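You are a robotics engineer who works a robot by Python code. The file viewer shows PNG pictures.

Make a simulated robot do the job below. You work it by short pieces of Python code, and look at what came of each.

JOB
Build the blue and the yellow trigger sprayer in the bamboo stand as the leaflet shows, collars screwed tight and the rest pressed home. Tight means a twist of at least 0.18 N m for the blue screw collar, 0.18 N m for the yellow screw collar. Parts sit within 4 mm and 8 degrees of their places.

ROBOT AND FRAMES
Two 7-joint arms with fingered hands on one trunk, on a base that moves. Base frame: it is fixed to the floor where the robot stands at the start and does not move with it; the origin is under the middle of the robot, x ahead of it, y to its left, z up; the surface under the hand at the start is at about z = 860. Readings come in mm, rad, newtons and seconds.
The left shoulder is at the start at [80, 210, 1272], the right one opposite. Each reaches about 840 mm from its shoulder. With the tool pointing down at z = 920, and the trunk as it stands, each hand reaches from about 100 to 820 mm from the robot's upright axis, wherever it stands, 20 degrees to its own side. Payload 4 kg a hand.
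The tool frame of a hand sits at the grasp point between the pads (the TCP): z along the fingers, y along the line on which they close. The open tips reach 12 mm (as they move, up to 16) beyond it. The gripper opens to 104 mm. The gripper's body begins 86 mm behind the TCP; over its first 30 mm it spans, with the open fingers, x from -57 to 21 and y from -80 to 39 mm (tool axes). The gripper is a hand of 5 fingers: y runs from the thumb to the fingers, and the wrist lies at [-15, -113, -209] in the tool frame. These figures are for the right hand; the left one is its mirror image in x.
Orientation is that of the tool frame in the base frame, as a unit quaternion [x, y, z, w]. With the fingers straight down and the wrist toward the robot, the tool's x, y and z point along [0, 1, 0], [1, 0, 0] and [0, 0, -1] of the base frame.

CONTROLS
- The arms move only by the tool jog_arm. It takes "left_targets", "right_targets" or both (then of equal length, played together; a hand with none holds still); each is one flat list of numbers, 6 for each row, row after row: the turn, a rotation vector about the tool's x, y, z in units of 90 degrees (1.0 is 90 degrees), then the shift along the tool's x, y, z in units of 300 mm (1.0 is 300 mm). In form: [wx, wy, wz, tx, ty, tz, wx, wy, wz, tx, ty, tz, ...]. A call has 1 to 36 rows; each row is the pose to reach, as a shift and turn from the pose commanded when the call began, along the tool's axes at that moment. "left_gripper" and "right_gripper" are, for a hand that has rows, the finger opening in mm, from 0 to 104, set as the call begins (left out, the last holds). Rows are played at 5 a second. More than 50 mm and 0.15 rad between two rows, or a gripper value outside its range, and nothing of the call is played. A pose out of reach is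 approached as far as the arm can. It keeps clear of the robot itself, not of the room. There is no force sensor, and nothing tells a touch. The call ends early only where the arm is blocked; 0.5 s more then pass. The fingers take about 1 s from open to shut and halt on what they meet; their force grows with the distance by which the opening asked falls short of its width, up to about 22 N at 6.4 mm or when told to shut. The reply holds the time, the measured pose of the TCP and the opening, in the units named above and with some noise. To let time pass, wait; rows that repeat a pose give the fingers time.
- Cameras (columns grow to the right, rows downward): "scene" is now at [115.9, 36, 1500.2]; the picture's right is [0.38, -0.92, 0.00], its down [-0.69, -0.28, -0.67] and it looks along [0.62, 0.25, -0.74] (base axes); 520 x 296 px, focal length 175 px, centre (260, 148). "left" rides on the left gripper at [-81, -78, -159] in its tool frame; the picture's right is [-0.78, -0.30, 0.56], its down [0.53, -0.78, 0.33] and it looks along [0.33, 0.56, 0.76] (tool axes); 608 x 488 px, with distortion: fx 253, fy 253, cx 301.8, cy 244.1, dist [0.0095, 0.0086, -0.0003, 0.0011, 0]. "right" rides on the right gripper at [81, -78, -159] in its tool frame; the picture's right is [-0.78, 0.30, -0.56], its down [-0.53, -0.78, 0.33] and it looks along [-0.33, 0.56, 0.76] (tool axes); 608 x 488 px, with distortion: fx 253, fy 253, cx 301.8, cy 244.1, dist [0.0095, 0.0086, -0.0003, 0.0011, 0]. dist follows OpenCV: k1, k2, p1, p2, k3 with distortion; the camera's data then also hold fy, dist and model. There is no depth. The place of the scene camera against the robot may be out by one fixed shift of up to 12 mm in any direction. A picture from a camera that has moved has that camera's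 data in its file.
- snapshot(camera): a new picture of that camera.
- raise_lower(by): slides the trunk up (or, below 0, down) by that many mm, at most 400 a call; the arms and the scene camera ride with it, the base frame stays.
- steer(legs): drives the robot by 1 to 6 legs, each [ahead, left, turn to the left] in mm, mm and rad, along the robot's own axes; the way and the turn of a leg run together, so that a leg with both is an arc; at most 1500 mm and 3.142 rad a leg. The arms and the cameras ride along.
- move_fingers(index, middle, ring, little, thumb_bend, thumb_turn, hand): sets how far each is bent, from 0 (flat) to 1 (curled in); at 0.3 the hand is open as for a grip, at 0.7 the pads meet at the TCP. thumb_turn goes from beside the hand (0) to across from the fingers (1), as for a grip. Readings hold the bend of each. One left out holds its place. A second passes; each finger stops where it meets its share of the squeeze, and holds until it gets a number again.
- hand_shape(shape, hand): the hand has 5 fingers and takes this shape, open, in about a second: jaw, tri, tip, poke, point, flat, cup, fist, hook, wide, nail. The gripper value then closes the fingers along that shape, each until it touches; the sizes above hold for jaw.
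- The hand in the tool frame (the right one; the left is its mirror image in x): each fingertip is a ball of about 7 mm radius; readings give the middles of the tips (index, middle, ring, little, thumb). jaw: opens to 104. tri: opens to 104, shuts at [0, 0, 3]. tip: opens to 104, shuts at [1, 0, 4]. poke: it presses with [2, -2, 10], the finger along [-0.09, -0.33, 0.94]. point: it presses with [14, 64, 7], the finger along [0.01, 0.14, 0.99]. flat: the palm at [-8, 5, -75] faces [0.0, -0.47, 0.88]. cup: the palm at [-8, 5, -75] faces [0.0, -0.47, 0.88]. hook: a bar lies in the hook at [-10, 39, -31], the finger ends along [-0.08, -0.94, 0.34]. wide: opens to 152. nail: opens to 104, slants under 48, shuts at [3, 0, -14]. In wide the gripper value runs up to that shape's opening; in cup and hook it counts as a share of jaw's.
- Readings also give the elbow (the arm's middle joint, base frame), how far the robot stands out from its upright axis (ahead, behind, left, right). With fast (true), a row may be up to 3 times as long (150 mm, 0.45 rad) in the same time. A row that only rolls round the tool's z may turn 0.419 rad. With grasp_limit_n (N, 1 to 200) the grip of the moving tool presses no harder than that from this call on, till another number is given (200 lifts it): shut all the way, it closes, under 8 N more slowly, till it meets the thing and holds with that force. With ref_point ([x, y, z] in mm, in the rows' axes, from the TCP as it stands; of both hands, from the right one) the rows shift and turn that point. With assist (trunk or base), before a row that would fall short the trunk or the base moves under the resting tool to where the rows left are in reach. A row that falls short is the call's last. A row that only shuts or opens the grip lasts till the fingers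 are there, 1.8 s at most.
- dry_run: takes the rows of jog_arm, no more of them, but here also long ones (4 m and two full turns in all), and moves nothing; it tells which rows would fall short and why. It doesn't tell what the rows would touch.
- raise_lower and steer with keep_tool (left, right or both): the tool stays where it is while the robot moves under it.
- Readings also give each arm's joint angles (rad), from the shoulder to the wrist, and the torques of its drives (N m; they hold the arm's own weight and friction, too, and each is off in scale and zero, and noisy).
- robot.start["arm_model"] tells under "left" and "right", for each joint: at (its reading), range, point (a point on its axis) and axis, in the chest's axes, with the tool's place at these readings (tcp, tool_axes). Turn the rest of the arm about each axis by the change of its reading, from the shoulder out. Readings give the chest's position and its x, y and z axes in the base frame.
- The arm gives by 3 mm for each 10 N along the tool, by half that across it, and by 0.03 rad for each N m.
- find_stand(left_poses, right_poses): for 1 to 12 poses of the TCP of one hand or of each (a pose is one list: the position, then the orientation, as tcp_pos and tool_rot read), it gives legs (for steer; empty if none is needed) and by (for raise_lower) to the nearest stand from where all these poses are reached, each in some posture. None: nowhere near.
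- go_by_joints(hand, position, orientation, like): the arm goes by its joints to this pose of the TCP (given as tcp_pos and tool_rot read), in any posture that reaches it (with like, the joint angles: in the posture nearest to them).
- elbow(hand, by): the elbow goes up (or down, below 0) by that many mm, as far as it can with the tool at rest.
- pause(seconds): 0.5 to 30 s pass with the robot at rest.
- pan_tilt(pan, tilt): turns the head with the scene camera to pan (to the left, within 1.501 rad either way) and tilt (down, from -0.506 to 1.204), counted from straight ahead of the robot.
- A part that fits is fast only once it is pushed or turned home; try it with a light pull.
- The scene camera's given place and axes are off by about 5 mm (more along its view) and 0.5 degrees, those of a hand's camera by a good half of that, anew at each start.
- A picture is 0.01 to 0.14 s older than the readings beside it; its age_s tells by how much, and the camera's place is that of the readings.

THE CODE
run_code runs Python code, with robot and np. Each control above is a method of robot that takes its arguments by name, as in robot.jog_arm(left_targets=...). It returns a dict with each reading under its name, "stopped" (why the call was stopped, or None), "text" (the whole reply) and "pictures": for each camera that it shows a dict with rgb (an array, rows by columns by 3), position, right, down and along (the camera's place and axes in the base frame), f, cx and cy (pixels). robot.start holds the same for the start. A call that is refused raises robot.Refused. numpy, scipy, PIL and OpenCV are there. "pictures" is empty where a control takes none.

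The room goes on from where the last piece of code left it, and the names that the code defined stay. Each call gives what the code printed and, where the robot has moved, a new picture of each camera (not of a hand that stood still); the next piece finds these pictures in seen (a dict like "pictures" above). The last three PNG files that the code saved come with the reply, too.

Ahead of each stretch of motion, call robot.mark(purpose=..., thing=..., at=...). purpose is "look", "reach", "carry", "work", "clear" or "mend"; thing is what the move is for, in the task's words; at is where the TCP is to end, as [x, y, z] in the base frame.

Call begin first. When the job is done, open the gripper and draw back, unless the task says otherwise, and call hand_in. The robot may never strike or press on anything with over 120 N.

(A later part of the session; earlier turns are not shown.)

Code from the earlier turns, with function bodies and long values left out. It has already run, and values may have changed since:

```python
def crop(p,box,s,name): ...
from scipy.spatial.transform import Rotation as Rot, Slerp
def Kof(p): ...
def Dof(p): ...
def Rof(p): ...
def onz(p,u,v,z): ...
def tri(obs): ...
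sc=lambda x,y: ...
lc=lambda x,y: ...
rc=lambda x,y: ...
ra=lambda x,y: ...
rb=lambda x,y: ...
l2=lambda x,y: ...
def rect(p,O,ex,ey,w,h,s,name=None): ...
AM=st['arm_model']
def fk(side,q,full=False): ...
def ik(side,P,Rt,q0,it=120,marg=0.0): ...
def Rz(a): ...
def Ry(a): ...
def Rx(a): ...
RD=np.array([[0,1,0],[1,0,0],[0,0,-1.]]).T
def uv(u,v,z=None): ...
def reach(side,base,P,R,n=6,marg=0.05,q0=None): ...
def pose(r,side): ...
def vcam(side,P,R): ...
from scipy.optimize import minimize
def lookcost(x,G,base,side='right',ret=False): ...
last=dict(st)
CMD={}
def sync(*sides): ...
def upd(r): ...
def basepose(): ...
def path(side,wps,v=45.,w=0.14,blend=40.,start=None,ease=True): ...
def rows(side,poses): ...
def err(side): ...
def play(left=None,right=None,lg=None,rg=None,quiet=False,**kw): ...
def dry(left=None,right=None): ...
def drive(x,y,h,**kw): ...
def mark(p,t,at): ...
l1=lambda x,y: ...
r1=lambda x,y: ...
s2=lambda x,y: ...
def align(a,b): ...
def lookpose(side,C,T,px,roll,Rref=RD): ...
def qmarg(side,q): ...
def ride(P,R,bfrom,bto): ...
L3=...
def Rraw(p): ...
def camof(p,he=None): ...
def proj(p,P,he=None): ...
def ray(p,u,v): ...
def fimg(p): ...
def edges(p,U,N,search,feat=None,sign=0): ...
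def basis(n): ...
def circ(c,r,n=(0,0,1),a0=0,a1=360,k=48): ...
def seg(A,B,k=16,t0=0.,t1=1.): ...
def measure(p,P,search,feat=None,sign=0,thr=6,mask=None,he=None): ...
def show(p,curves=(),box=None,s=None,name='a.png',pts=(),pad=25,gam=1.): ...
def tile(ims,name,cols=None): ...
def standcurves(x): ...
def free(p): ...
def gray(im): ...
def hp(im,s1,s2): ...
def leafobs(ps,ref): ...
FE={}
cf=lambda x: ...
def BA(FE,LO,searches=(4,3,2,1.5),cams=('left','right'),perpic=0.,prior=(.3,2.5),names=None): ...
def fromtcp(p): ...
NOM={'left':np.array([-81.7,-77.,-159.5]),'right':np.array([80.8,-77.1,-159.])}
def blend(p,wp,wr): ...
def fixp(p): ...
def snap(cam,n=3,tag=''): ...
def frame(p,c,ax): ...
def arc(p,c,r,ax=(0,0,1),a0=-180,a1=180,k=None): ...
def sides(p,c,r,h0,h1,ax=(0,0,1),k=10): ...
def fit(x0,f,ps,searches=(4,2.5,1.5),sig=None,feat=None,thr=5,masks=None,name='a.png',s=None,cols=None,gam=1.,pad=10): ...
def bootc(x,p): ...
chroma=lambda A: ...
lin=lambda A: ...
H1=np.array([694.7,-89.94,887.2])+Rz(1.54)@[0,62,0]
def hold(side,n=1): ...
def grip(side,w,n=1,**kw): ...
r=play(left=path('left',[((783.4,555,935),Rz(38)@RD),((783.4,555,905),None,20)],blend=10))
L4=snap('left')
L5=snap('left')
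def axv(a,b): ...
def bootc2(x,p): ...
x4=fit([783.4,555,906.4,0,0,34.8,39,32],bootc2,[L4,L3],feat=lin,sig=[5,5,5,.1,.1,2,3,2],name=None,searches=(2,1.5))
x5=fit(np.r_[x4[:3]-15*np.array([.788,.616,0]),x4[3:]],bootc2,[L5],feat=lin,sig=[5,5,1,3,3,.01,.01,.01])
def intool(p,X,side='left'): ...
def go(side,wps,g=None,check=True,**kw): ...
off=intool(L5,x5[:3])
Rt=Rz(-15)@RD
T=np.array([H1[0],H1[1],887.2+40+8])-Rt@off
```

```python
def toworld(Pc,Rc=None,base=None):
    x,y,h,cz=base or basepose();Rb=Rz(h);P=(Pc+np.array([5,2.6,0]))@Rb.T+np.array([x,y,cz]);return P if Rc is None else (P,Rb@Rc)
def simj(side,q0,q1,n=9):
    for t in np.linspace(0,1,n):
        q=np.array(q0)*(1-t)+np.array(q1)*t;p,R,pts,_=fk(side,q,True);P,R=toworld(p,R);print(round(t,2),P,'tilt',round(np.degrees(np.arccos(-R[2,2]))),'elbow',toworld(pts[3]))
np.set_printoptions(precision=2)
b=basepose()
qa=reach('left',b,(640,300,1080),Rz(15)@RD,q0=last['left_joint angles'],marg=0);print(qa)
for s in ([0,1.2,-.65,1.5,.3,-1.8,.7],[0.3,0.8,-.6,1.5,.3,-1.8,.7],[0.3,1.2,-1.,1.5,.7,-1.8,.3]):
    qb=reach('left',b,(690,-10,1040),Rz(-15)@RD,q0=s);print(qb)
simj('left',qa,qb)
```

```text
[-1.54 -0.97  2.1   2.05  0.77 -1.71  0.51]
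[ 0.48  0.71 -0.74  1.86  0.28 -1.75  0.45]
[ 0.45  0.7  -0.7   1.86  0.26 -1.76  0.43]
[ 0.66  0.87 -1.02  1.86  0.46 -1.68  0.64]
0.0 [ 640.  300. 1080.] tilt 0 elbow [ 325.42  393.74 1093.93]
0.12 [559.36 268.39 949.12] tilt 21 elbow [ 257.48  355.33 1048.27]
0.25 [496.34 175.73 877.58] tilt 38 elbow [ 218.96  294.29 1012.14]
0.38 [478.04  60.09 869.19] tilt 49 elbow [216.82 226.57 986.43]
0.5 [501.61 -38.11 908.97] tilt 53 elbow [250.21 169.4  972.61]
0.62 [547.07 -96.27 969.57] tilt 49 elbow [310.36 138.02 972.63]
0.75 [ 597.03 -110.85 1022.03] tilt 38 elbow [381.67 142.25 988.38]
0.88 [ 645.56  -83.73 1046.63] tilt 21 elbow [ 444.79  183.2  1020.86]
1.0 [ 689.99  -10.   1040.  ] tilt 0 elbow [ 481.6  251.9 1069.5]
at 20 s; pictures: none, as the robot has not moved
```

```python
np.set_printoptions(precision=1)
def quat(R): return [float(a) for a in Rot.from_matrix(R).as_quat()]
def gbj(side,P,R,like=None):
    a=dict(hand=side,position=[float(x) for x in P],orientation=quat(R))
    if like is not None: a['like']=[float(x) for x in like]
    r=upd(robot.go_by_joints(**a));sync(side);print(r['text'][:0],side,np.array(last[side+'_tcp_pos']),last[side+'_joint angles'],'t',last['t']);return r
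mark('carry','blue boot',T-[0,0,26])
go('left',[((783,554,950),None,30),((700,340,1070),Rz(15)@RD)],blend=25)
print(last['left_joint angles'],last['left_fingertips'])
L6=snap('left')
qb=reach('left',basepose(),(T[0],T[1],1060),Rt,q0=[0.3,0.9,-.7,1.7,.3,-1.8,.5]);print(qb)
try:
    gbj('left',(T[0],T[1],1060),Rt,qb)
except robot.Refused as ex: print('refused',ex)
print(last['left_fingertips'],last['chest position'])
```

```text
left at [ 697.9  338.1 1072.8] err [-2.1 -1.9  2.8] [-0.1  0.1 -0.1] open 64.4
[-1.616, -1.042, 2.124, 1.775, 0.778, -1.564, 0.41] [[-9.3, 25.3, 4.2], [9.5, 24.3, 3.7], [25.1, -5.0, -65.1], [37.6, -5.0, -70.5], [-0.5, -52.7, 3.9]]
[ 0.4  0.8 -0.7  1.8  0.3 -1.8  0.5]
refused it found no way there; nothing moved
[[-9.3, 25.3, 4.2], [9.5, 24.3, 3.7], [25.1, -5.0, -65.1], [37.6, -5.0, -70.5], [-0.5, -52.7, 3.9]] [145.6, -26.2, 1271.0]
at 22 s; pictures: scene, left
```

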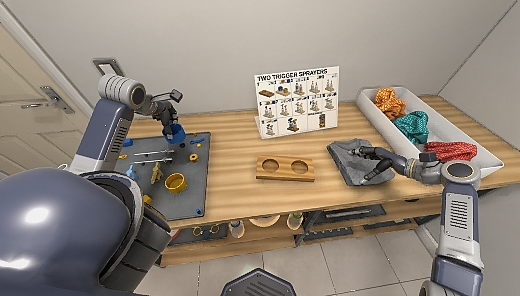

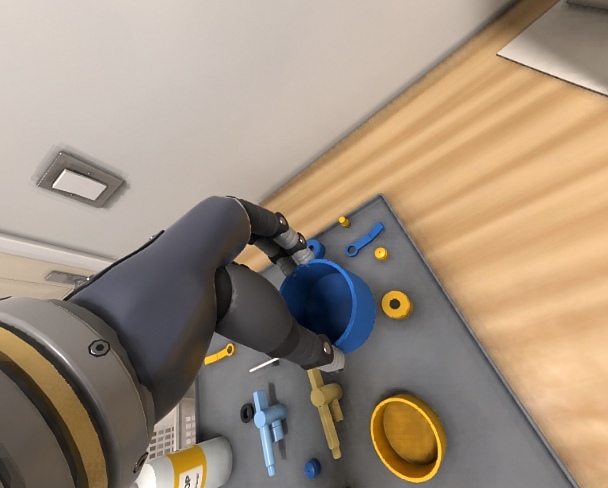

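```python
np.set_printoptions(precision=2)
q0=np.array(last['left_joint angles']);rgL=np.array(AM['left']['range'])
def c_(q,ret=False):
    Ps=[];tl=[];el=[]
    for t in np.linspace(0,1,11):
        p,R,pts,_=fk('left',q0*(1-t)+q*t,True);P,R=toworld(p,R);Ps.append(P);tl.append(np.degrees(np.arccos(np.clip(-R[2,2],-1,1))));el.append(toworld(pts[3]))
    Ps=np.array(Ps);d=Ps[-1]-Ps[0];d/=np.linalg.norm(d);dev=np.linalg.norm(np.cross(Ps-Ps[0],d),axis=1).max();sink=min(Ps[0,2],Ps[-1,2])-Ps[:,2].min()
    c=(max(0,1000-Ps[:,2].min())/5)**2+(max(0,sink-25)/3)**2+(max(0,dev-130)/10)**2+(max(tl)/15)**2+(np.linalg.norm(Ps[-1]-[640,40,1020])/60)**2+(max(0,.25-q[1])*20)**2+(max(0,-.3-q[0])*10)**2
    return (Ps,np.round(tl),dev,sink) if ret else c
s=minimize(c_,[0,.3,0,2.1,0,-1.8,.3],bounds=list(zip(rgL[:,0]+.08,rgL[:,1]-.08)),method='L-BFGS-B');qm=s.x
print(qm,s.fun,c_(qm,True))
```

```text
[-0.55  1.24  2.49  2.49  0.5  -1.04 -0.96] 43.513719293550274 (array([[ 697.03,  342.79, 1075.04],
       [ 673.54,  338.47, 1038.37],
       [ 653.45,  331.19, 1013.52],
       [ 636.87,  324.18,  999.06],
       [ 622.74,  319.82,  992.99],
       [ 609.34,  319.21,  992.99],
       [ 594.87,  322.16,  996.77],
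       [ 577.97,  327.32, 1002.34],
       [ 558.06,  332.65, 1008.24],
       [ 535.51,  335.93, 1013.67],
       [ 511.48,  335.31, 1018.49]]), array([ 0.,  6., 13., 19., 25., 30., 34., 37., 38., 37., 36.]), np.float64(60.01725163332616), np.float64(25.503715599054658))
at 22 s; pictures: none, as the robot has not moved
```

```python
lo=rgL[:,0]+.08;hi=rgL[:,1]-.08;lo[0],hi[0]=-.6,.9;lo[2],hi[2]=-1.2,.6
def c_(q,ret=False):
    Ps=[];tl=[];el=[]
    for t in np.linspace(0,1,11):
        p,R,pts,_=fk('left',q0*(1-t)+q*t,True);P,R=toworld(p,R);Ps.append(P);tl.append(np.degrees(np.arccos(np.clip(-R[2,2],-1,1))));el.append(toworld(pts[3]))
    Ps=np.array(Ps);d=Ps[-1]-Ps[0];d/=np.linalg.norm(d);dev=np.linalg.norm(np.cross(Ps-Ps[0],d),axis=1).max();sink=min(Ps[0,2],Ps[-1,2])-Ps[:,2].min()
    c=(max(0,990-Ps[:,2].min())/5)**2+(max(0,sink-30)/3)**2+(max(0,dev-150)/10)**2+(max(tl)/20)**2+(np.linalg.norm(Ps[-1]-[620,60,1020])/80)**2+(max(0,.0-q[1])*20)**2
    return (Ps,np.round(tl),dev,sink) if ret else c
for s0 in ([-.3,.1,.3,2.2,0,-1.8,.3],[0,.1,0,2.4,0,-1.5,-.3],[-.5,0,.5,2.4,.5,-1.2,.8]):
    s=minimize(c_,s0,bounds=list(zip(lo,hi)),method='L-BFGS-B');qm=s.x
    o=c_(qm,True);print(qm,s.fun,o[0][::2].round().tolist(),o[1:],toworld(*fk('left',qm))[1][:,2])
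```

```text
[-0.6  -0.84  0.6   0.48 -1.42 -1.93 -2.88] 430.7591468135572 [[697.0, 343.0, 1075.0], [562.0, 538.0, 974.0], [386.0, 649.0, 974.0], [276.0, 683.0, 1016.0], [235.0, 674.0, 1019.0], [212.0, 634.0, 963.0]] (array([  0.,  25.,  51.,  77., 101., 120., 131., 129., 120., 109., 100.]), np.float64(117.94279984705318), np.float64(1.604078079253668e-07)) [0.38 0.91 0.17]
[-0.6  -0.25  0.6   1.51  2.78 -0.7   2.05] 108.07125525225108 [[697.0, 343.0, 1075.0], [651.0, 238.0, 976.0], [621.0, 135.0, 960.0], [630.0, 76.0, 988.0], [665.0, 58.0, 1006.0], [705.0, 41.0, 994.0]] (array([  0.,  19.,  39.,  60.,  81., 100., 116., 127., 128., 120., 107.]), np.float64(99.9248913549343), np.float64(34.77399538695374)) [0.95 0.07 0.3 ]
[-0.35  0.49 -0.09  1.6   2.22  1.93  2.78] 40.45386894132115 [[697.0, 343.0, 1075.0], [728.0, 198.0, 989.0], [755.0, 129.0, 1026.0], [755.0, 155.0, 1035.0], [713.0, 136.0, 994.0], [648.0, 68.0, 1002.0]] (array([  0.,  24.,  52.,  82., 109., 127., 127., 111.,  91.,  72.,  59.]), np.float64(99.73360333842973), np.float64(12.942262354773902)) [-0.08  0.85 -0.51]
at 22 s; pictures: none, as the robot has not moved
```

```python
def tochest(P,R,base=None):
    x,y,h,cz=base or basepose();Rb=Rz(h);return Rb.T@(np.array(P,float)-np.array([x,y,cz]))-np.array([5,2.6,0]),Rb.T@R
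def nullscan(side,q,step,n,base=None):
    P,R=fk(side,q);out=[np.array(q)];prev=None;rg=np.array(AM[side]['range'])
    for i in range(n):
        p,_,pts,axs=fk(side,q,True);J=np.vstack([np.cross(axs,p-pts).T/300,axs.T]);v=np.linalg.svd(J)[2][-1]
        if prev is None: v=v*np.sign(fk(side,q+v*.01,True)[2][3][2]-pts[3][2])*np.sign(step)
        elif v@prev<0: v=-v
        prev=v;qn=q+v*abs(step)
        if (qn<rg[:,0]).any() or (qn>rg[:,1]).any(): break
        q,e=ik(side,P,R,qn);out.append(q)
    return out
Pm=np.array([660,200,1035.]);Rm=Rz(5)@Ry(-20)@RD;print(Rm[:,2])
q=np.array(last['left_joint angles'])
for P,R in path('left',[(Pm,Rm)],v=15): q,e=ik('left',*tochest(P,R),q)
print(q,e)
for qq in nullscan('left',q,-.1,30)[::3]: print(qq,toworld(fk('left',qq,True)[2][3]))
```

```text
[ 0.34  0.03 -0.94]
[-1.31 -0.52  1.59  2.26  0.22 -1.26  0.43] 7.706228584095978e-05
[-1.31 -0.52  1.59  2.26  0.22 -1.26  0.43] [ 266.12  305.68 1011.63]
[-1.35 -0.34  1.71  2.26  0.18 -1.3   0.24] [268.21 253.46 987.62]
[-1.47 -0.2   1.89  2.26  0.16 -1.32  0.09] [272.92 212.16 976.37]
[-1.65 -0.14  2.1   2.26  0.14 -1.33  0.02] [276.5  189.97 972.86]
[-1.85 -0.1   2.32  2.26  0.13 -1.34 -0.02] [278.71 177.91 971.68]
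at 22 s; pictures: none, as the robot has not moved
```

```python
for Pm,yaw,tl in [((600,170,1040),0,20),((590,150,1020),-5,12),((570,130,1000),-10,5)]:
    Rm=Rz(yaw)@Ry(-tl)@RD
    q=np.array(last['left_joint angles'])
    for P,R in path('left',[(Pm,Rm)],v=15): q,e=ik('left',*tochest(P,R),q)
    print(Pm,q,e)
    for qq in nullscan('left',q,-.1,30)[::4]: print('   ',qq,toworld(fk('left',qq,True)[2][3]))
    dry(left=path('left',[(Pm,Rm)]))
```

```text
(600, 170, 1040) [-0.92 -0.51  1.2   2.46  0.22 -1.25  0.36] 0.0001091922538274016
    [-0.92 -0.51  1.2   2.46  0.22 -1.25  0.36] [ 209.9   290.89 1012.76]
    [-0.69 -0.31  1.07  2.46  0.21 -1.29  0.14] [210.43 230.17 988.97]
    [-0.41 -0.21  0.84  2.46  0.2  -1.32  0.01] [214.04 192.8  980.75]
    [-0.12 -0.16  0.58  2.46  0.19 -1.33 -0.06] [217.18 171.36 978.07]
    [ 0.17 -0.14  0.31  2.46  0.19 -1.34 -0.11] [219.93 156.55 977.04]
    [ 0.46 -0.14  0.04  2.46  0.18 -1.35 -0.15] [222.34 144.33 976.75]
    [ 0.75 -0.14 -0.24  2.46  0.17 -1.36 -0.19] [224.97 132.41 976.92]
    [ 1.04 -0.16 -0.51  2.46  0.17 -1.36 -0.24] [228.29 118.82 977.66]
every row is in reach
left fingertips at the last pose, as now bent (base frame): [[625.0, 160.0, 1046.0], [624.0, 178.0, 1046.0], [573.0, 194.0, 1101.0], [570.0, 206.0, 1106.0], [552.0, 169.0, 1020.0]]
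(590, 150, 1020) [-1.13 -0.53  1.35  2.42  0.32 -1.39  0.36] 7.11347974933484e-05
    [-1.13 -0.53  1.35  2.42  0.32 -1.39  0.36] [ 239.05  307.1  1015.43]
    [-0.98 -0.29  1.3   2.42  0.26 -1.46  0.11] [236.24 235.53 985.21]
    [-0.72 -0.14  1.1   2.42  0.22 -1.5  -0.03] [238.79 189.72 975.78]
    [-0.43 -0.09  0.84  2.42  0.2  -1.51 -0.09] [240.65 171.41 973.95]
    [-0.14 -0.07  0.56  2.42  0.19 -1.52 -0.12] [241.83 161.84 973.42]
    [ 0.14 -0.06  0.28  2.42  0.18 -1.52 -0.15] [242.79 155.23 973.22]
    [ 0.43 -0.06  0.01  2.42  0.18 -1.52 -0.16] [243.58 149.69 973.17]
    [ 0.72 -0.06 -0.27  2.42  0.17 -1.53 -0.18] [244.43 144.17 973.22]
every row is in reach
left fingertips at the last pose, as now bent (base frame): [[614.0, 138.0, 1023.0], [615.0, 156.0, 1023.0], [574.0, 176.0, 1084.0], [572.0, 188.0, 1090.0], [540.0, 154.0, 1007.0]]
(570, 130, 1000) [-1.24 -0.57  1.36  2.41  0.39 -1.48  0.37] 0.0008898073849776212
    [-1.24 -0.57  1.36  2.41  0.39 -1.48  0.37] [ 254.24  319.05 1020.83]
    [-1.1  -0.31  1.34  2.41  0.3  -1.56  0.13] [244.97 247.37 987.56]
    [-0.86 -0.15  1.17  2.41  0.23 -1.61 -0.04] [243.77 194.8  975.75]
    [-0.57 -0.09  0.91  2.41  0.2  -1.62 -0.11] [244.32 174.58 973.67]
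    [-0.29 -0.07  0.63  2.41  0.19 -1.63 -0.14] [244.82 164.98 973.13]
    [-0.   -0.06  0.36  2.41  0.18 -1.63 -0.16] [245.27 158.75 972.94]
    [ 0.29 -0.05  0.08  2.41  0.17 -1.64 -0.17] [245.61 153.77 972.88]
    [ 0.57 -0.05 -0.2   2.41  0.16 -1.64 -0.19] [245.94 149.   972.9 ]
every row is in reach
left fingertips at the last pose, as now bent (base frame): [[593.0, 116.0, 1000.0], [595.0, 134.0, 1000.0], [564.0, 156.0, 1066.0], [564.0, 168.0, 1072.0], [519.0, 138.0, 993.0]]
at 22 s; pictures: scene
```

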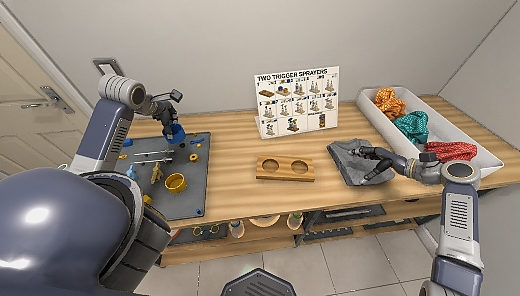

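```python
np.set_printoptions(precision=1)
go('left',[((600,165,1035),Rz(-2)@Ry(-18)@RD)])
print(last['left_joint angles'],last['left_elbow'])
r=upd(robot.elbow(hand='left',by=-150.));print(r['text'])
sync('left')
pp=path('left',[((T[0],T[1]+25,985),Rt),(T+[0,0,25],None),(T,None,25)],blend=25)
dry(left=pp)
```

```text
left at [ 600.   163.2 1037.7] err [ 0.  -1.8  2.7] [ 0.1 -0.1  0.2] open 64.4
[-1.005, -0.504, 1.3, 2.45, 0.279, -1.299, 0.33] [220.9, 295.1, 1012.9]
t: 25.6
left_tcp_pos: [600.0, 163.2, 1037.7]
left_tool_rot: [0.709, 0.688, 0.11, 0.112]
left_opening: 63.0
left_shape: tri
left_bend: [0.57, 0.57, 1.0, 1.0, 0.34, 0.99]
left_fingertips: [[-8.7, 24.5, 3.7], [9.5, 24.3, 3.7], [24.6, -4.4, -65.4], [37.6, -5.0, -70.5], [0.4, -52.1, 2.4]]
left_joint angles: [-0.485, -0.152, 0.941, 2.45, 0.227, -1.391, -0.049]
left_joint torques: [-1.25, 1.96, 0.63, 5.93, -0.03, 1.13, -0.13]
left_elbow: [229.6, 179.7, 978.5]
left hand out of reach, approached as far as the arm can: row 1
right_tcp_pos: [639.1, -327.0, 996.3]
right_tool_rot: [0.612, 0.685, 0.288, -0.271]
right_opening: 103.6
right_shape: jaw
right_bend: [0.3, 0.3, 0.3, 0.3, 0.3, 0.97]
right_fingertips: [[5.2, 57.3, 3.4], [-10.8, 59.0, 4.1], [-28.0, 58.9, -0.4], [-42.7, 56.8, -19.2], [-0.1, -58.4, 1.4]]
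right_joint angles: [0.602, 0.695, -0.524, 1.215, 1.29, -1.407, -0.164]
right_joint torques: [0.93, 12.65, 2.02, 8.0, 0.74, 0.54, -0.15]
right_elbow: [261.8, -394.8, 1030.1]
trunk travel left (down, up): [-646.0, 194.0]
robot x, y, heading: [142.4, -23.9, -0.287]
stands out: [647.0, 270.0, 372.0, 397.0]
chest position: [143.0, -26.7, 1273.3]
chest axes: [[0.9577, -0.2879, -0.0021], [0.2879, 0.9577, 0.0004], [0.0019, -0.0009, 1.0]]
head pan, tilt: [0.391, 0.836]
every row is in reach
left fingertips at the last pose, as now bent (base frame): [[727.0, -46.0, 930.0], [731.0, -28.0, 930.0], [708.0, -5.0, 999.0], [710.0, 7.0, 1005.0], [656.0, -17.0, 931.0]]
at 26 s; pictures: scene, left
```

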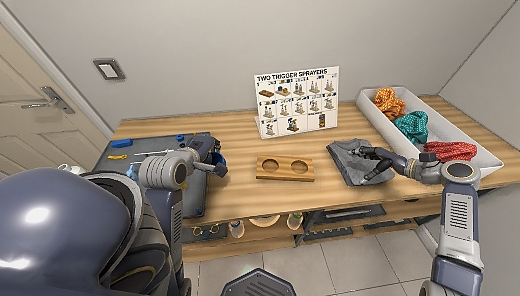

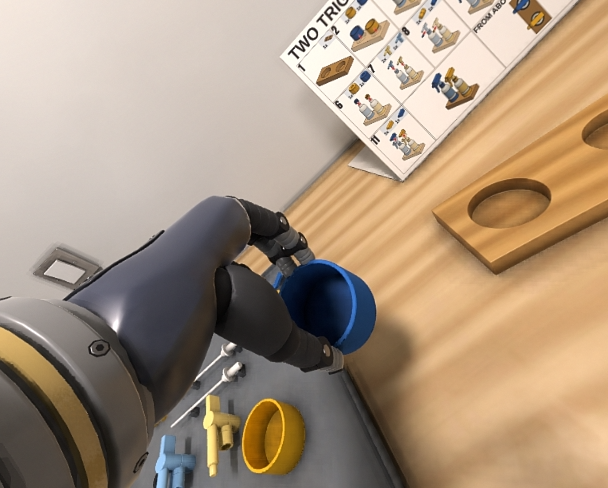

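```python
L7=snap('left')
play(left=pp)
L8=snap('left');R6=snap('right')
print(last['left_fingertips'],last['left_joint angles'])
def cpart(p,off,side='left'): P,R=p[side+'_pose'];return P+R@off
np.set_printoptions(precision=2)
x8=fit(np.r_[cpart(L8,off),0,0,x4[5:]],bootc2,[L8,R6],feat=lin,sig=[5,5,5,3,3,.2,.5,.2])
print(intool(L8,x8[:3]),H1)
show(L8,standcurves(FE['stand'][0]),box=(200,100,608,420),s=3,name='b.png');
```

```text
left at [704.3 -28.7 933.7] err [-2.6  2.1 -1. ] [-0.2  0.3 -0.4] open 63.5
[[-8.7, 24.5, 3.7], [9.5, 24.3, 3.7], [24.6, -4.4, -65.4], [37.6, -5.0, -70.5], [0.4, -52.1, 2.4]] [-0.627, 0.447, 0.67, 1.688, -0.234, -1.384, -0.098]
fit [690.68 -27.84 933.59  -0.27   1.55  34.63  38.45  31.74] sd [0.29 0.38 0.43 0.57 0.57 0.18 0.83 0.36] med 0.17 n 81
[ -2.79 -13.36   0.18] [693.03 -27.96 887.2 ]
b.png box (200, 100, 608, 420) scale 3
at 28 s; pictures: scene, left, a.png, b.png
```

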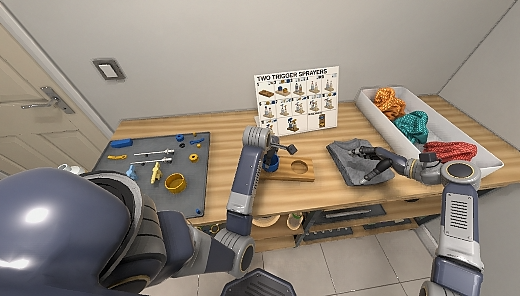

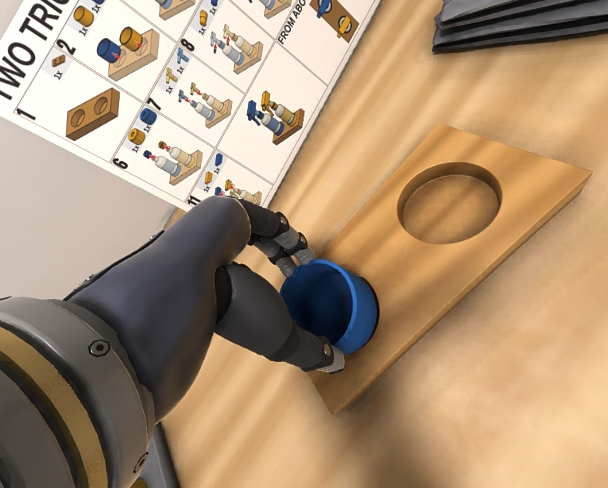

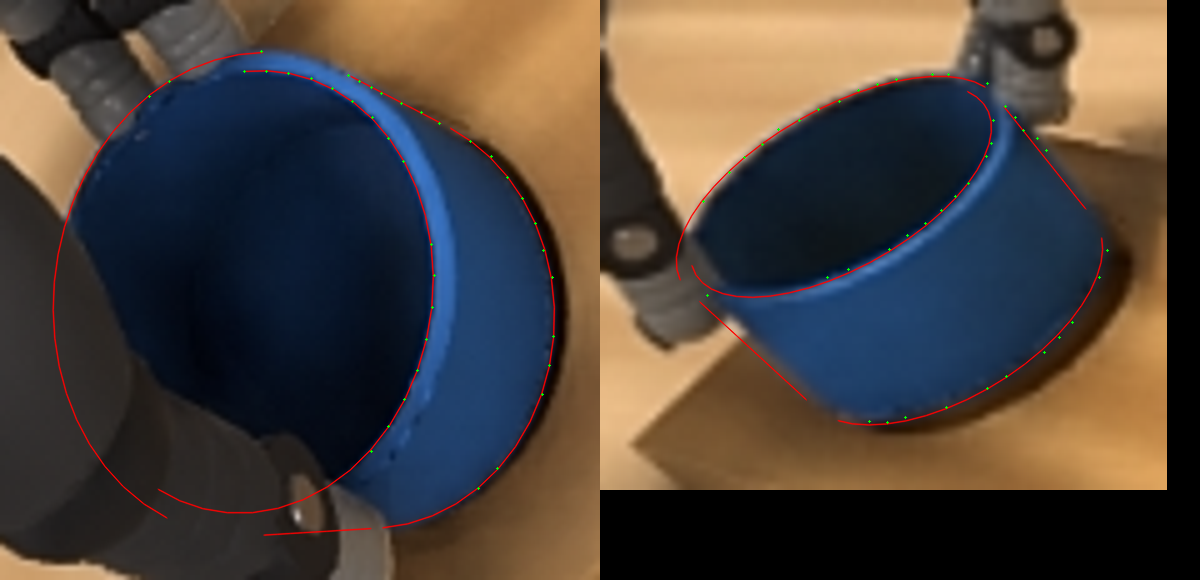

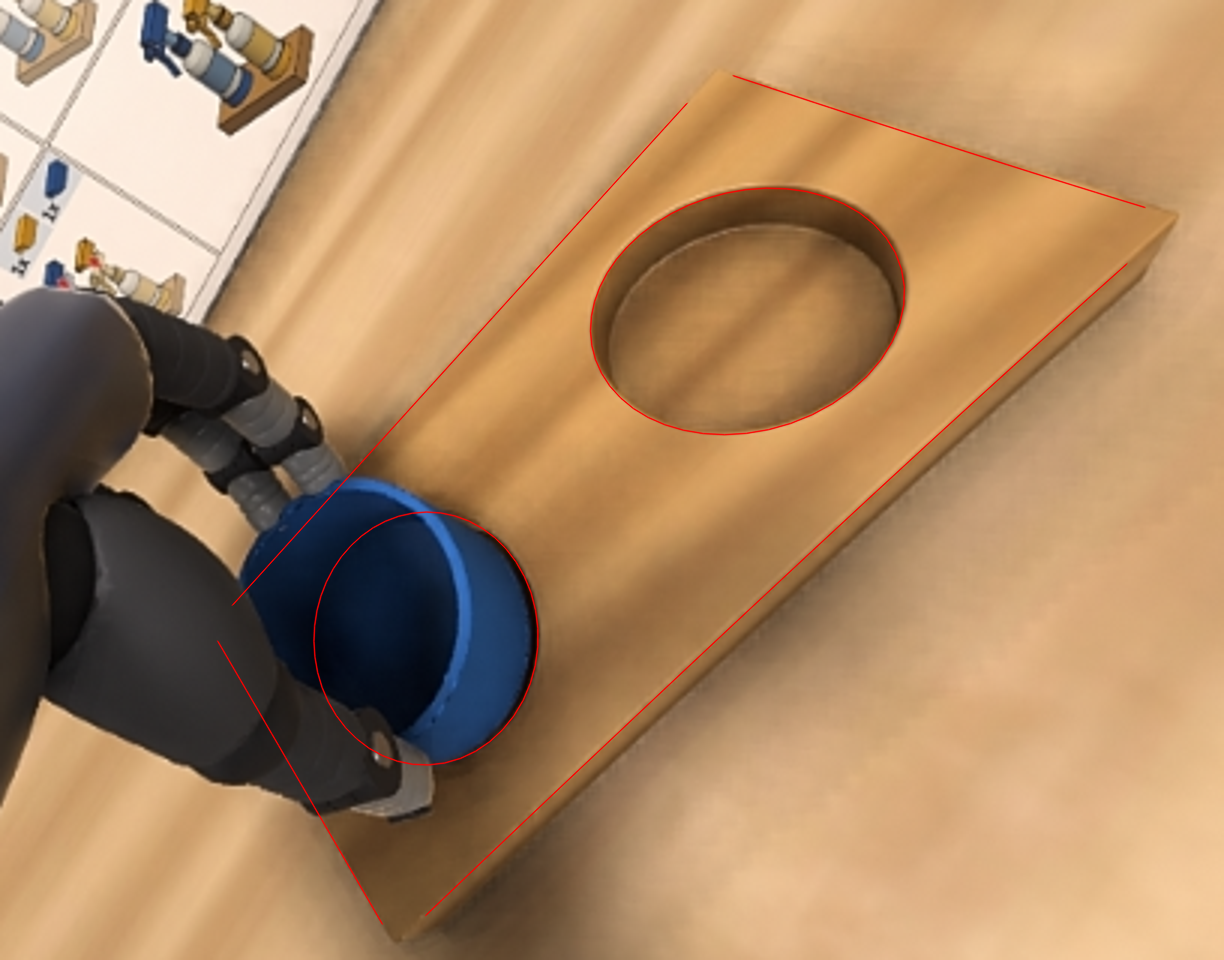

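```python
def rel(side,d,R=None): P,R0_=CMD[side];return (P+np.array(d,float),R0_ if R is None else R@R0_)
def tq(side='left'): return np.array(last[side+'_joint torques'])
def force(side,t1,t0):
    _,_,pts,axs=fk(side,last[side+'_joint angles'],True);p=fk(side,last[side+'_joint angles'])[0]
    J=np.cross(axs,p-pts)/1000;return Rz(basepose()[2])@np.linalg.lstsq(J,t1-t0,rcond=None)[0]
t0_=tq();e0=err('left')[0]
play(left=[rel('left',(2,.8,-1)),rel('left',(2,.8,-5)),rel('left',(2,.8,-10)),rel('left',(2,.8,-16)),rel('left',(2,.8,-21)),rel('left',(2,.8,-24))])
print('defl',err('left')[0]-e0,'F',force('left',tq(),t0_),last['left_fingertips'])
L9=snap('left');R7=snap('right')
def bootc3(x,p):
    c=np.array(x[:3]);ax=axv(x[3],x[4]);r,h,ri=x[5:8]
    return [arc(p,c,r,ax,95,265),arc(p,c,ri,ax,-100,100)]+sides(p,c,r,-18,-3,ax)
x9=fit(np.r_[cpart(L9,intool(L8,x8[:3])),0,0,x4[5:]],bootc3,[L9,R7],feat=lin,sig=[5,5,5,1,1,.2,.5,.2],pad=25)
```

```text
left at [708.2 -29.6 908.5] err [-0.66  0.44 -2.15] [-0.21  0.27 -0.53] open 63.0
defl [ 1.9 -1.7 -1.2] F [-4.27  0.84  1.3 ] [[-8.7, 24.5, 3.7], [9.5, 24.3, 3.7], [24.6, -4.4, -65.4], [37.6, -5.0, -70.5], [-0.7, -51.4, 5.0]]
fit [693.06 -30.08 910.97  -0.12   1.78  33.89  37.75  31.23] sd [0.33 0.47 0.44 0.66 0.75 0.32 0.5  0.44] med 0.15 n 71
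at 30 s; pictures: scene, left, a.png
```

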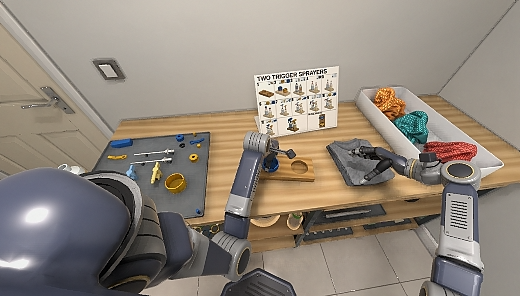

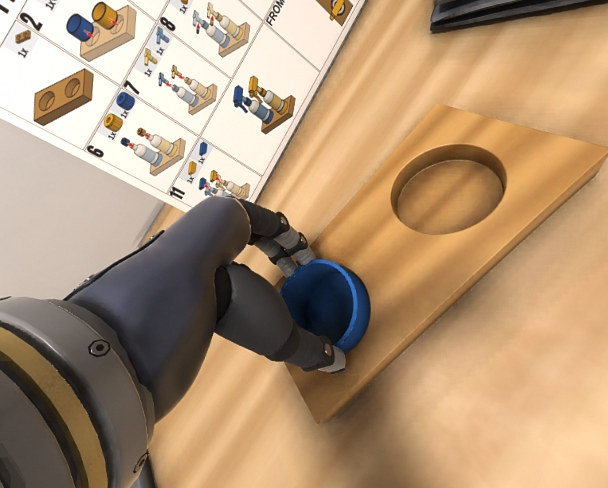

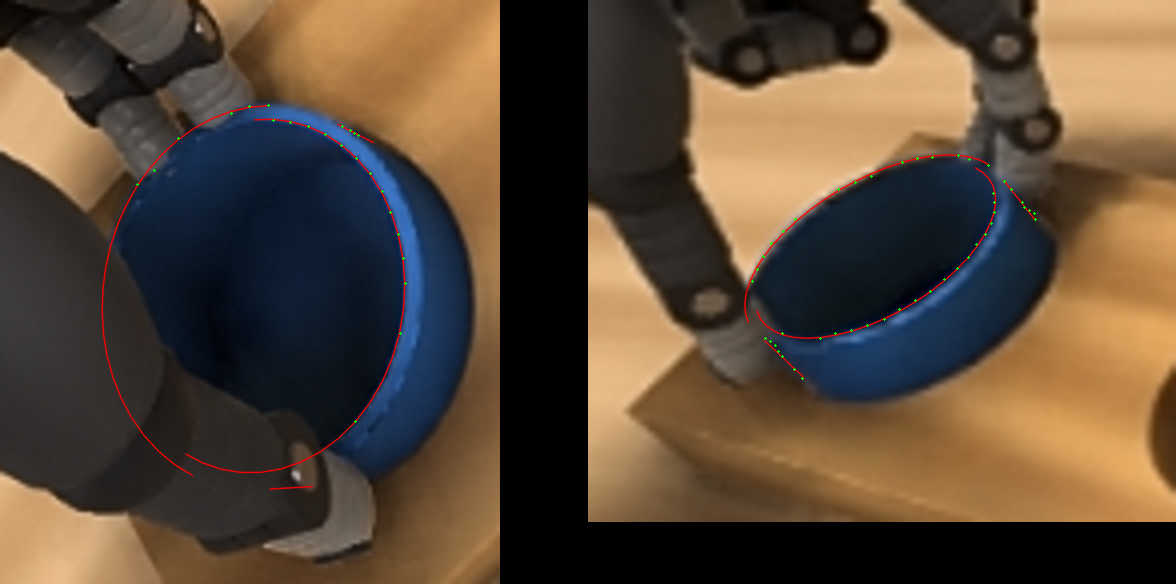

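```python
print(L9['raw']['position'],robot.snapshot(camera='left')['pictures']['left']['position'])
for p in (L5,L6,L7,L8,L9):
    P,R=p['left_pose'];print(p['id'],p['raw']['position']-(P+R@NOM['left']))
mark('work','blue boot',CMD['left'][0]-[0,0,7])
t0_=tq()
play(left=[rel('left',(0,.7,-2.5)),rel('left',(0,.7,-5)),rel('left',(0,.7,-7))])
print('F',force('left',tq(),t0_),last['left_fingertips'],last['t'])
for i in range(5): print(robot.snapshot(camera='left')['pictures']['left']['position'])
L10=snap('left');R8=snap('right')
P,R=L10['left_pose'];print(L10['raw']['position']-(P+R@NOM['left']))
x10=fit(np.r_[x9[:3],0,0,x4[5:]],bootc3,[L10,R8],feat=lin,sig=[5,5,5,1,1,.2,.5,.2],pad=25)
```

```text
[ 611.5  -87.8 1069.5] [ 611.5  -87.8 1069.5]
13 [-1.71 -0.84 -1.5 ]
14 [-0.73 -1.44 -0.22]
15 [-0.17  0.85 -1.62]
16 [-0.3  -0.52 -1.37]
18 [-1.4  -0.67  0.83]
left at [707.4 -29.4 907.7] err [-1.46 -0.06  4.05] [-0.23  0.11 -0.44] open 63.0
F [  6.32  -0.9  -11.77] [[-8.7, 24.5, 3.7], [9.0, 22.8, 3.7], [24.6, -4.4, -65.4], [37.6, -5.0, -70.5], [-3.0, -52.7, 2.7]] 30.5
[ 611.7  -86.2 1067.3]
[ 611.7  -86.2 1067.3]
[ 611.7  -86.2 1067.3]
[ 611.7  -86.2 1067.3]
[ 611.7  -86.2 1067.3]
[-0.05  0.82 -0.32]
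fit [691.38 -30.18 911.03  -0.11   0.9   33.73  37.75  30.97] sd [0.33 0.48 0.47 0.66 0.72 0.31 0.5  0.43] med 0.13 n 69
at 31 s; pictures: scene, a.png
```

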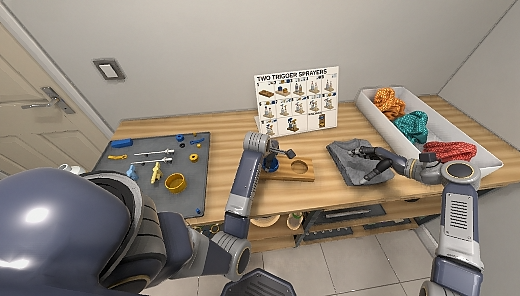

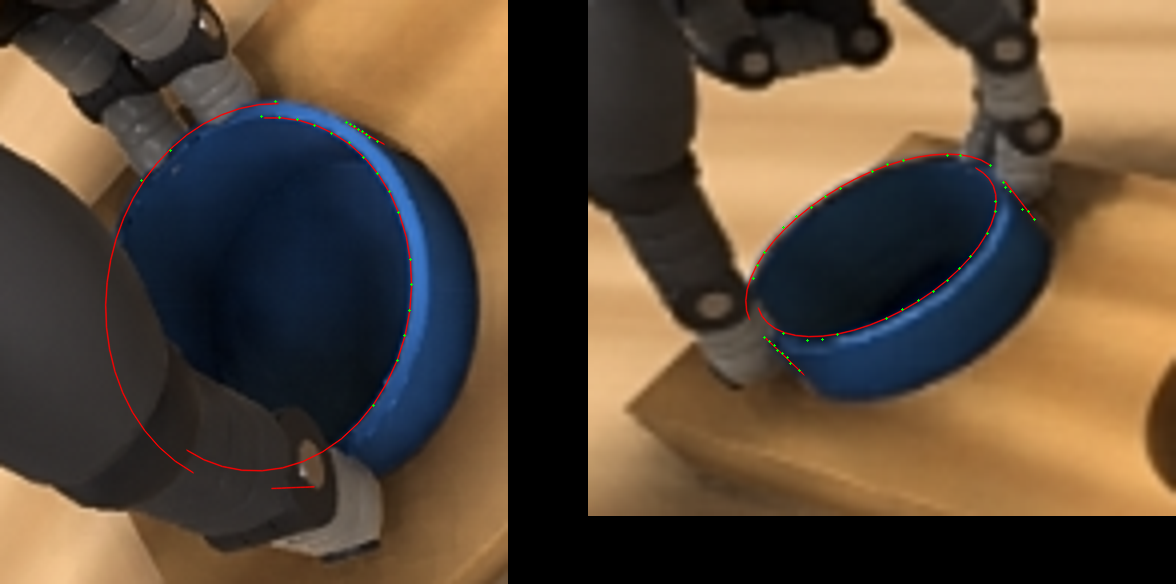

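```python
play(left=[rel('left',(0,0,5)),rel('left',(0,0,8)),rel('left',(0,0,10))])
print('F',force('left',tq(),t0_),last['left_fingertips'],last['t'])
L11=snap('left');R9=snap('right')
print(L11['raw']['position'])
tile([show(p,box=(105,185,235,300),s=5,name=None) for p in (R8,R9)]+[show(dict(R9,rgb=np.clip(128+3*(R9['rgb'].astype(int)-R8['rgb']),0,255).astype(np.uint8)),box=(105,185,235,300),s=5,name=None)],'a.png',2)
```

```text
left at [708.5 -29.1 911.9] err [-0.36  0.24 -1.75] [-0.14  0.18 -0.44] open 63.1
F [ 1.99  0.1  -0.25] [[-8.7, 24.5, 3.7], [9.0, 22.8, 3.7], [24.6, -4.4, -65.4], [37.6, -5.0, -70.5], [-1.5, -53.3, 2.6]] 31.4
[ 610.3  -86.7 1071.5]
at 31 s; pictures: scene, left, a.png
```

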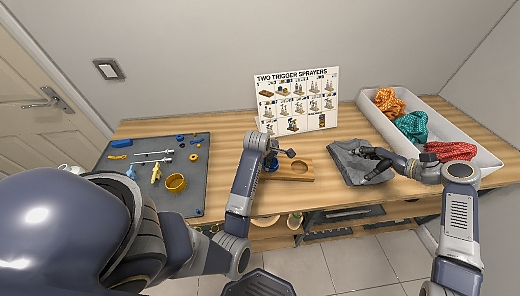

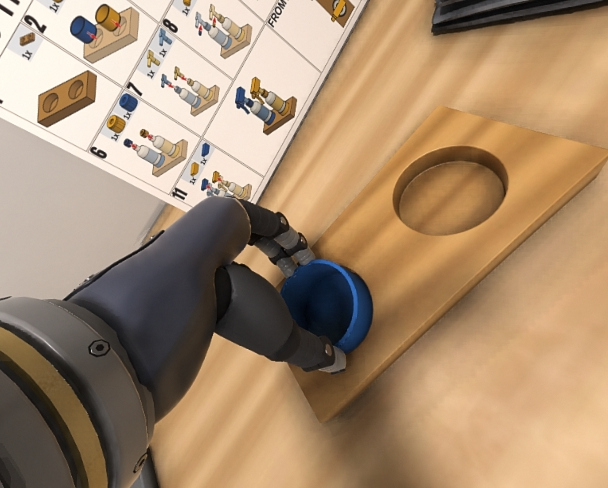

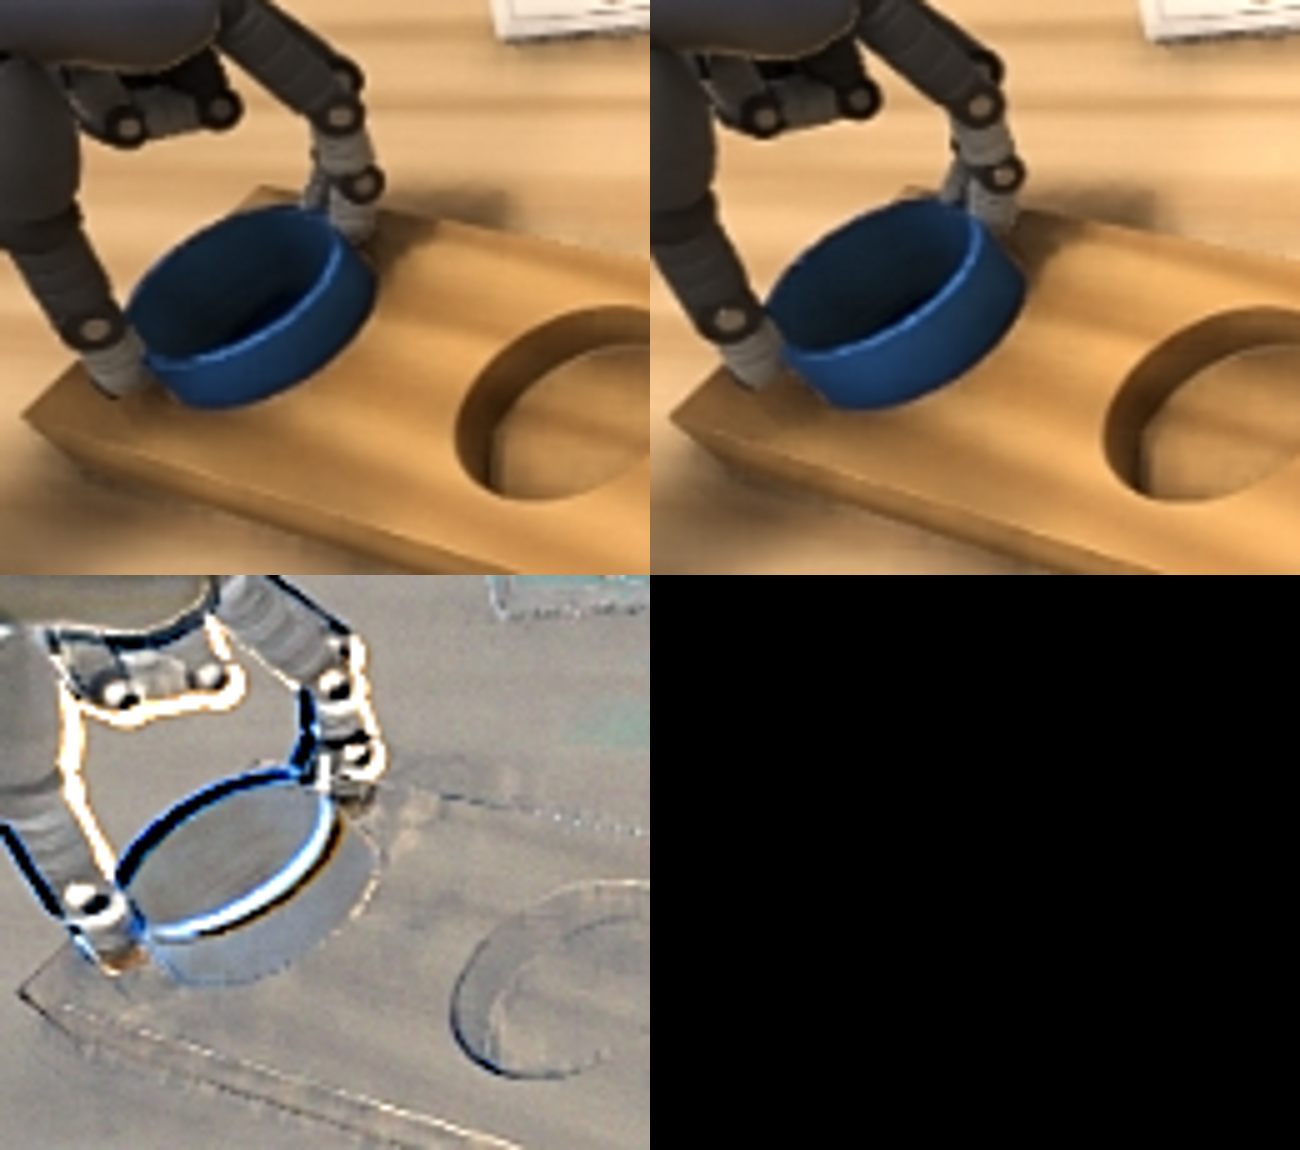

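```python
def diff(a,b,g=3): return dict(b,rgb=np.clip(128+g*(b['rgb'].astype(int)-a['rgb']),0,255).astype(np.uint8))
play(left=[rel('left',(0,0,-5)),rel('left',(0,0,-10)),rel('left',(0,0,-13)),rel('left',(0,0,-16))])
print('F',force('left',tq(),t0_),last['left_fingertips'],last['t'])
L12=snap('left');R10=snap('right');print(L12['raw']['position'])
tile([show(p,box=(105,185,235,300),s=5,name=None) for p in (R8,R10,diff(R8,R10),diff(R7,R8))],'a.png',2)
```

```text
left at [708.9 -30.5 907.7] err [ 0.04 -1.16 10.05] [-0.43 -0.19 -0.37] open 63.3
F [  6.53  -1.74 -21.68] [[-8.7, 24.5, 3.7], [10.0, 23.3, 4.5], [24.6, -4.4, -65.4], [37.6, -5.0, -70.5], [0.0, -53.2, 2.5]] 32.4
[ 610.8  -87.6 1065.7]
at 32 s; pictures: scene, left, a.png
```

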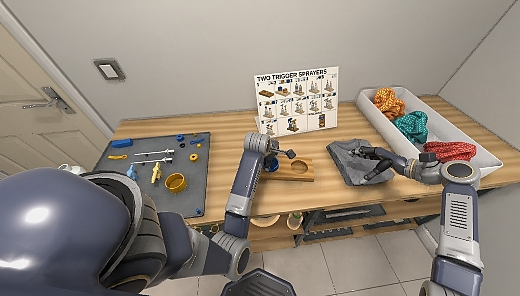

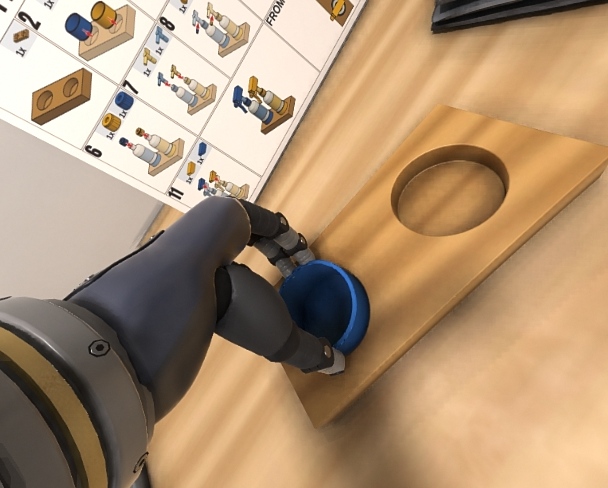

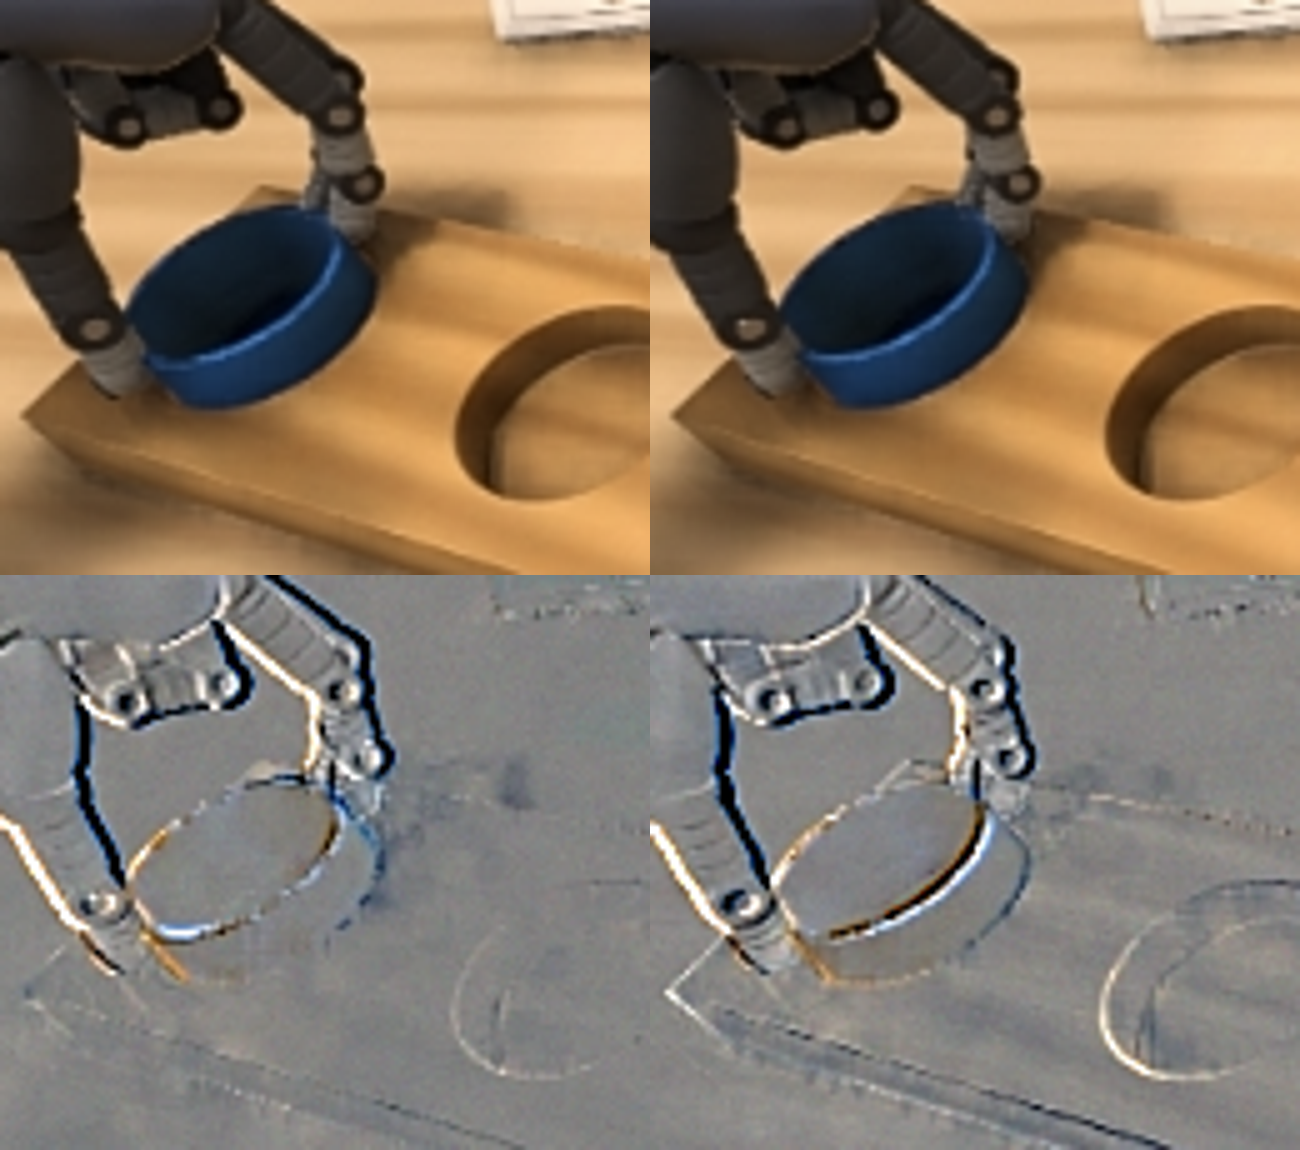

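```python
play(left=[rel('left',(0,0,7)),rel('left',(0,0,13)),rel('left',(0,0,16))])
print('F',force('left',tq(),t0_),last['left_fingertips'],last['t'])
L13=snap('left');R11=snap('right');print(L13['raw']['position'])
tile([show(p,box=(105,185,235,300),s=5,name=None) for p in (R11,diff(R10,R11))],'a.png',2)
```

```text
left at [707.3 -29.  914.1] err [-1.56  0.34  0.45] [-0.14  0.18 -0.37] open 63.8
F [ 2.78 -0.03 -0.62] [[-8.2, 23.8, 3.3], [9.4, 22.5, 3.6], [24.6, -4.4, -65.4], [37.6, -5.0, -70.5], [-1.3, -51.6, 3.6]] 33.2
[ 611.   -87.1 1073.1]
at 33 s; pictures: scene, left, a.png
```

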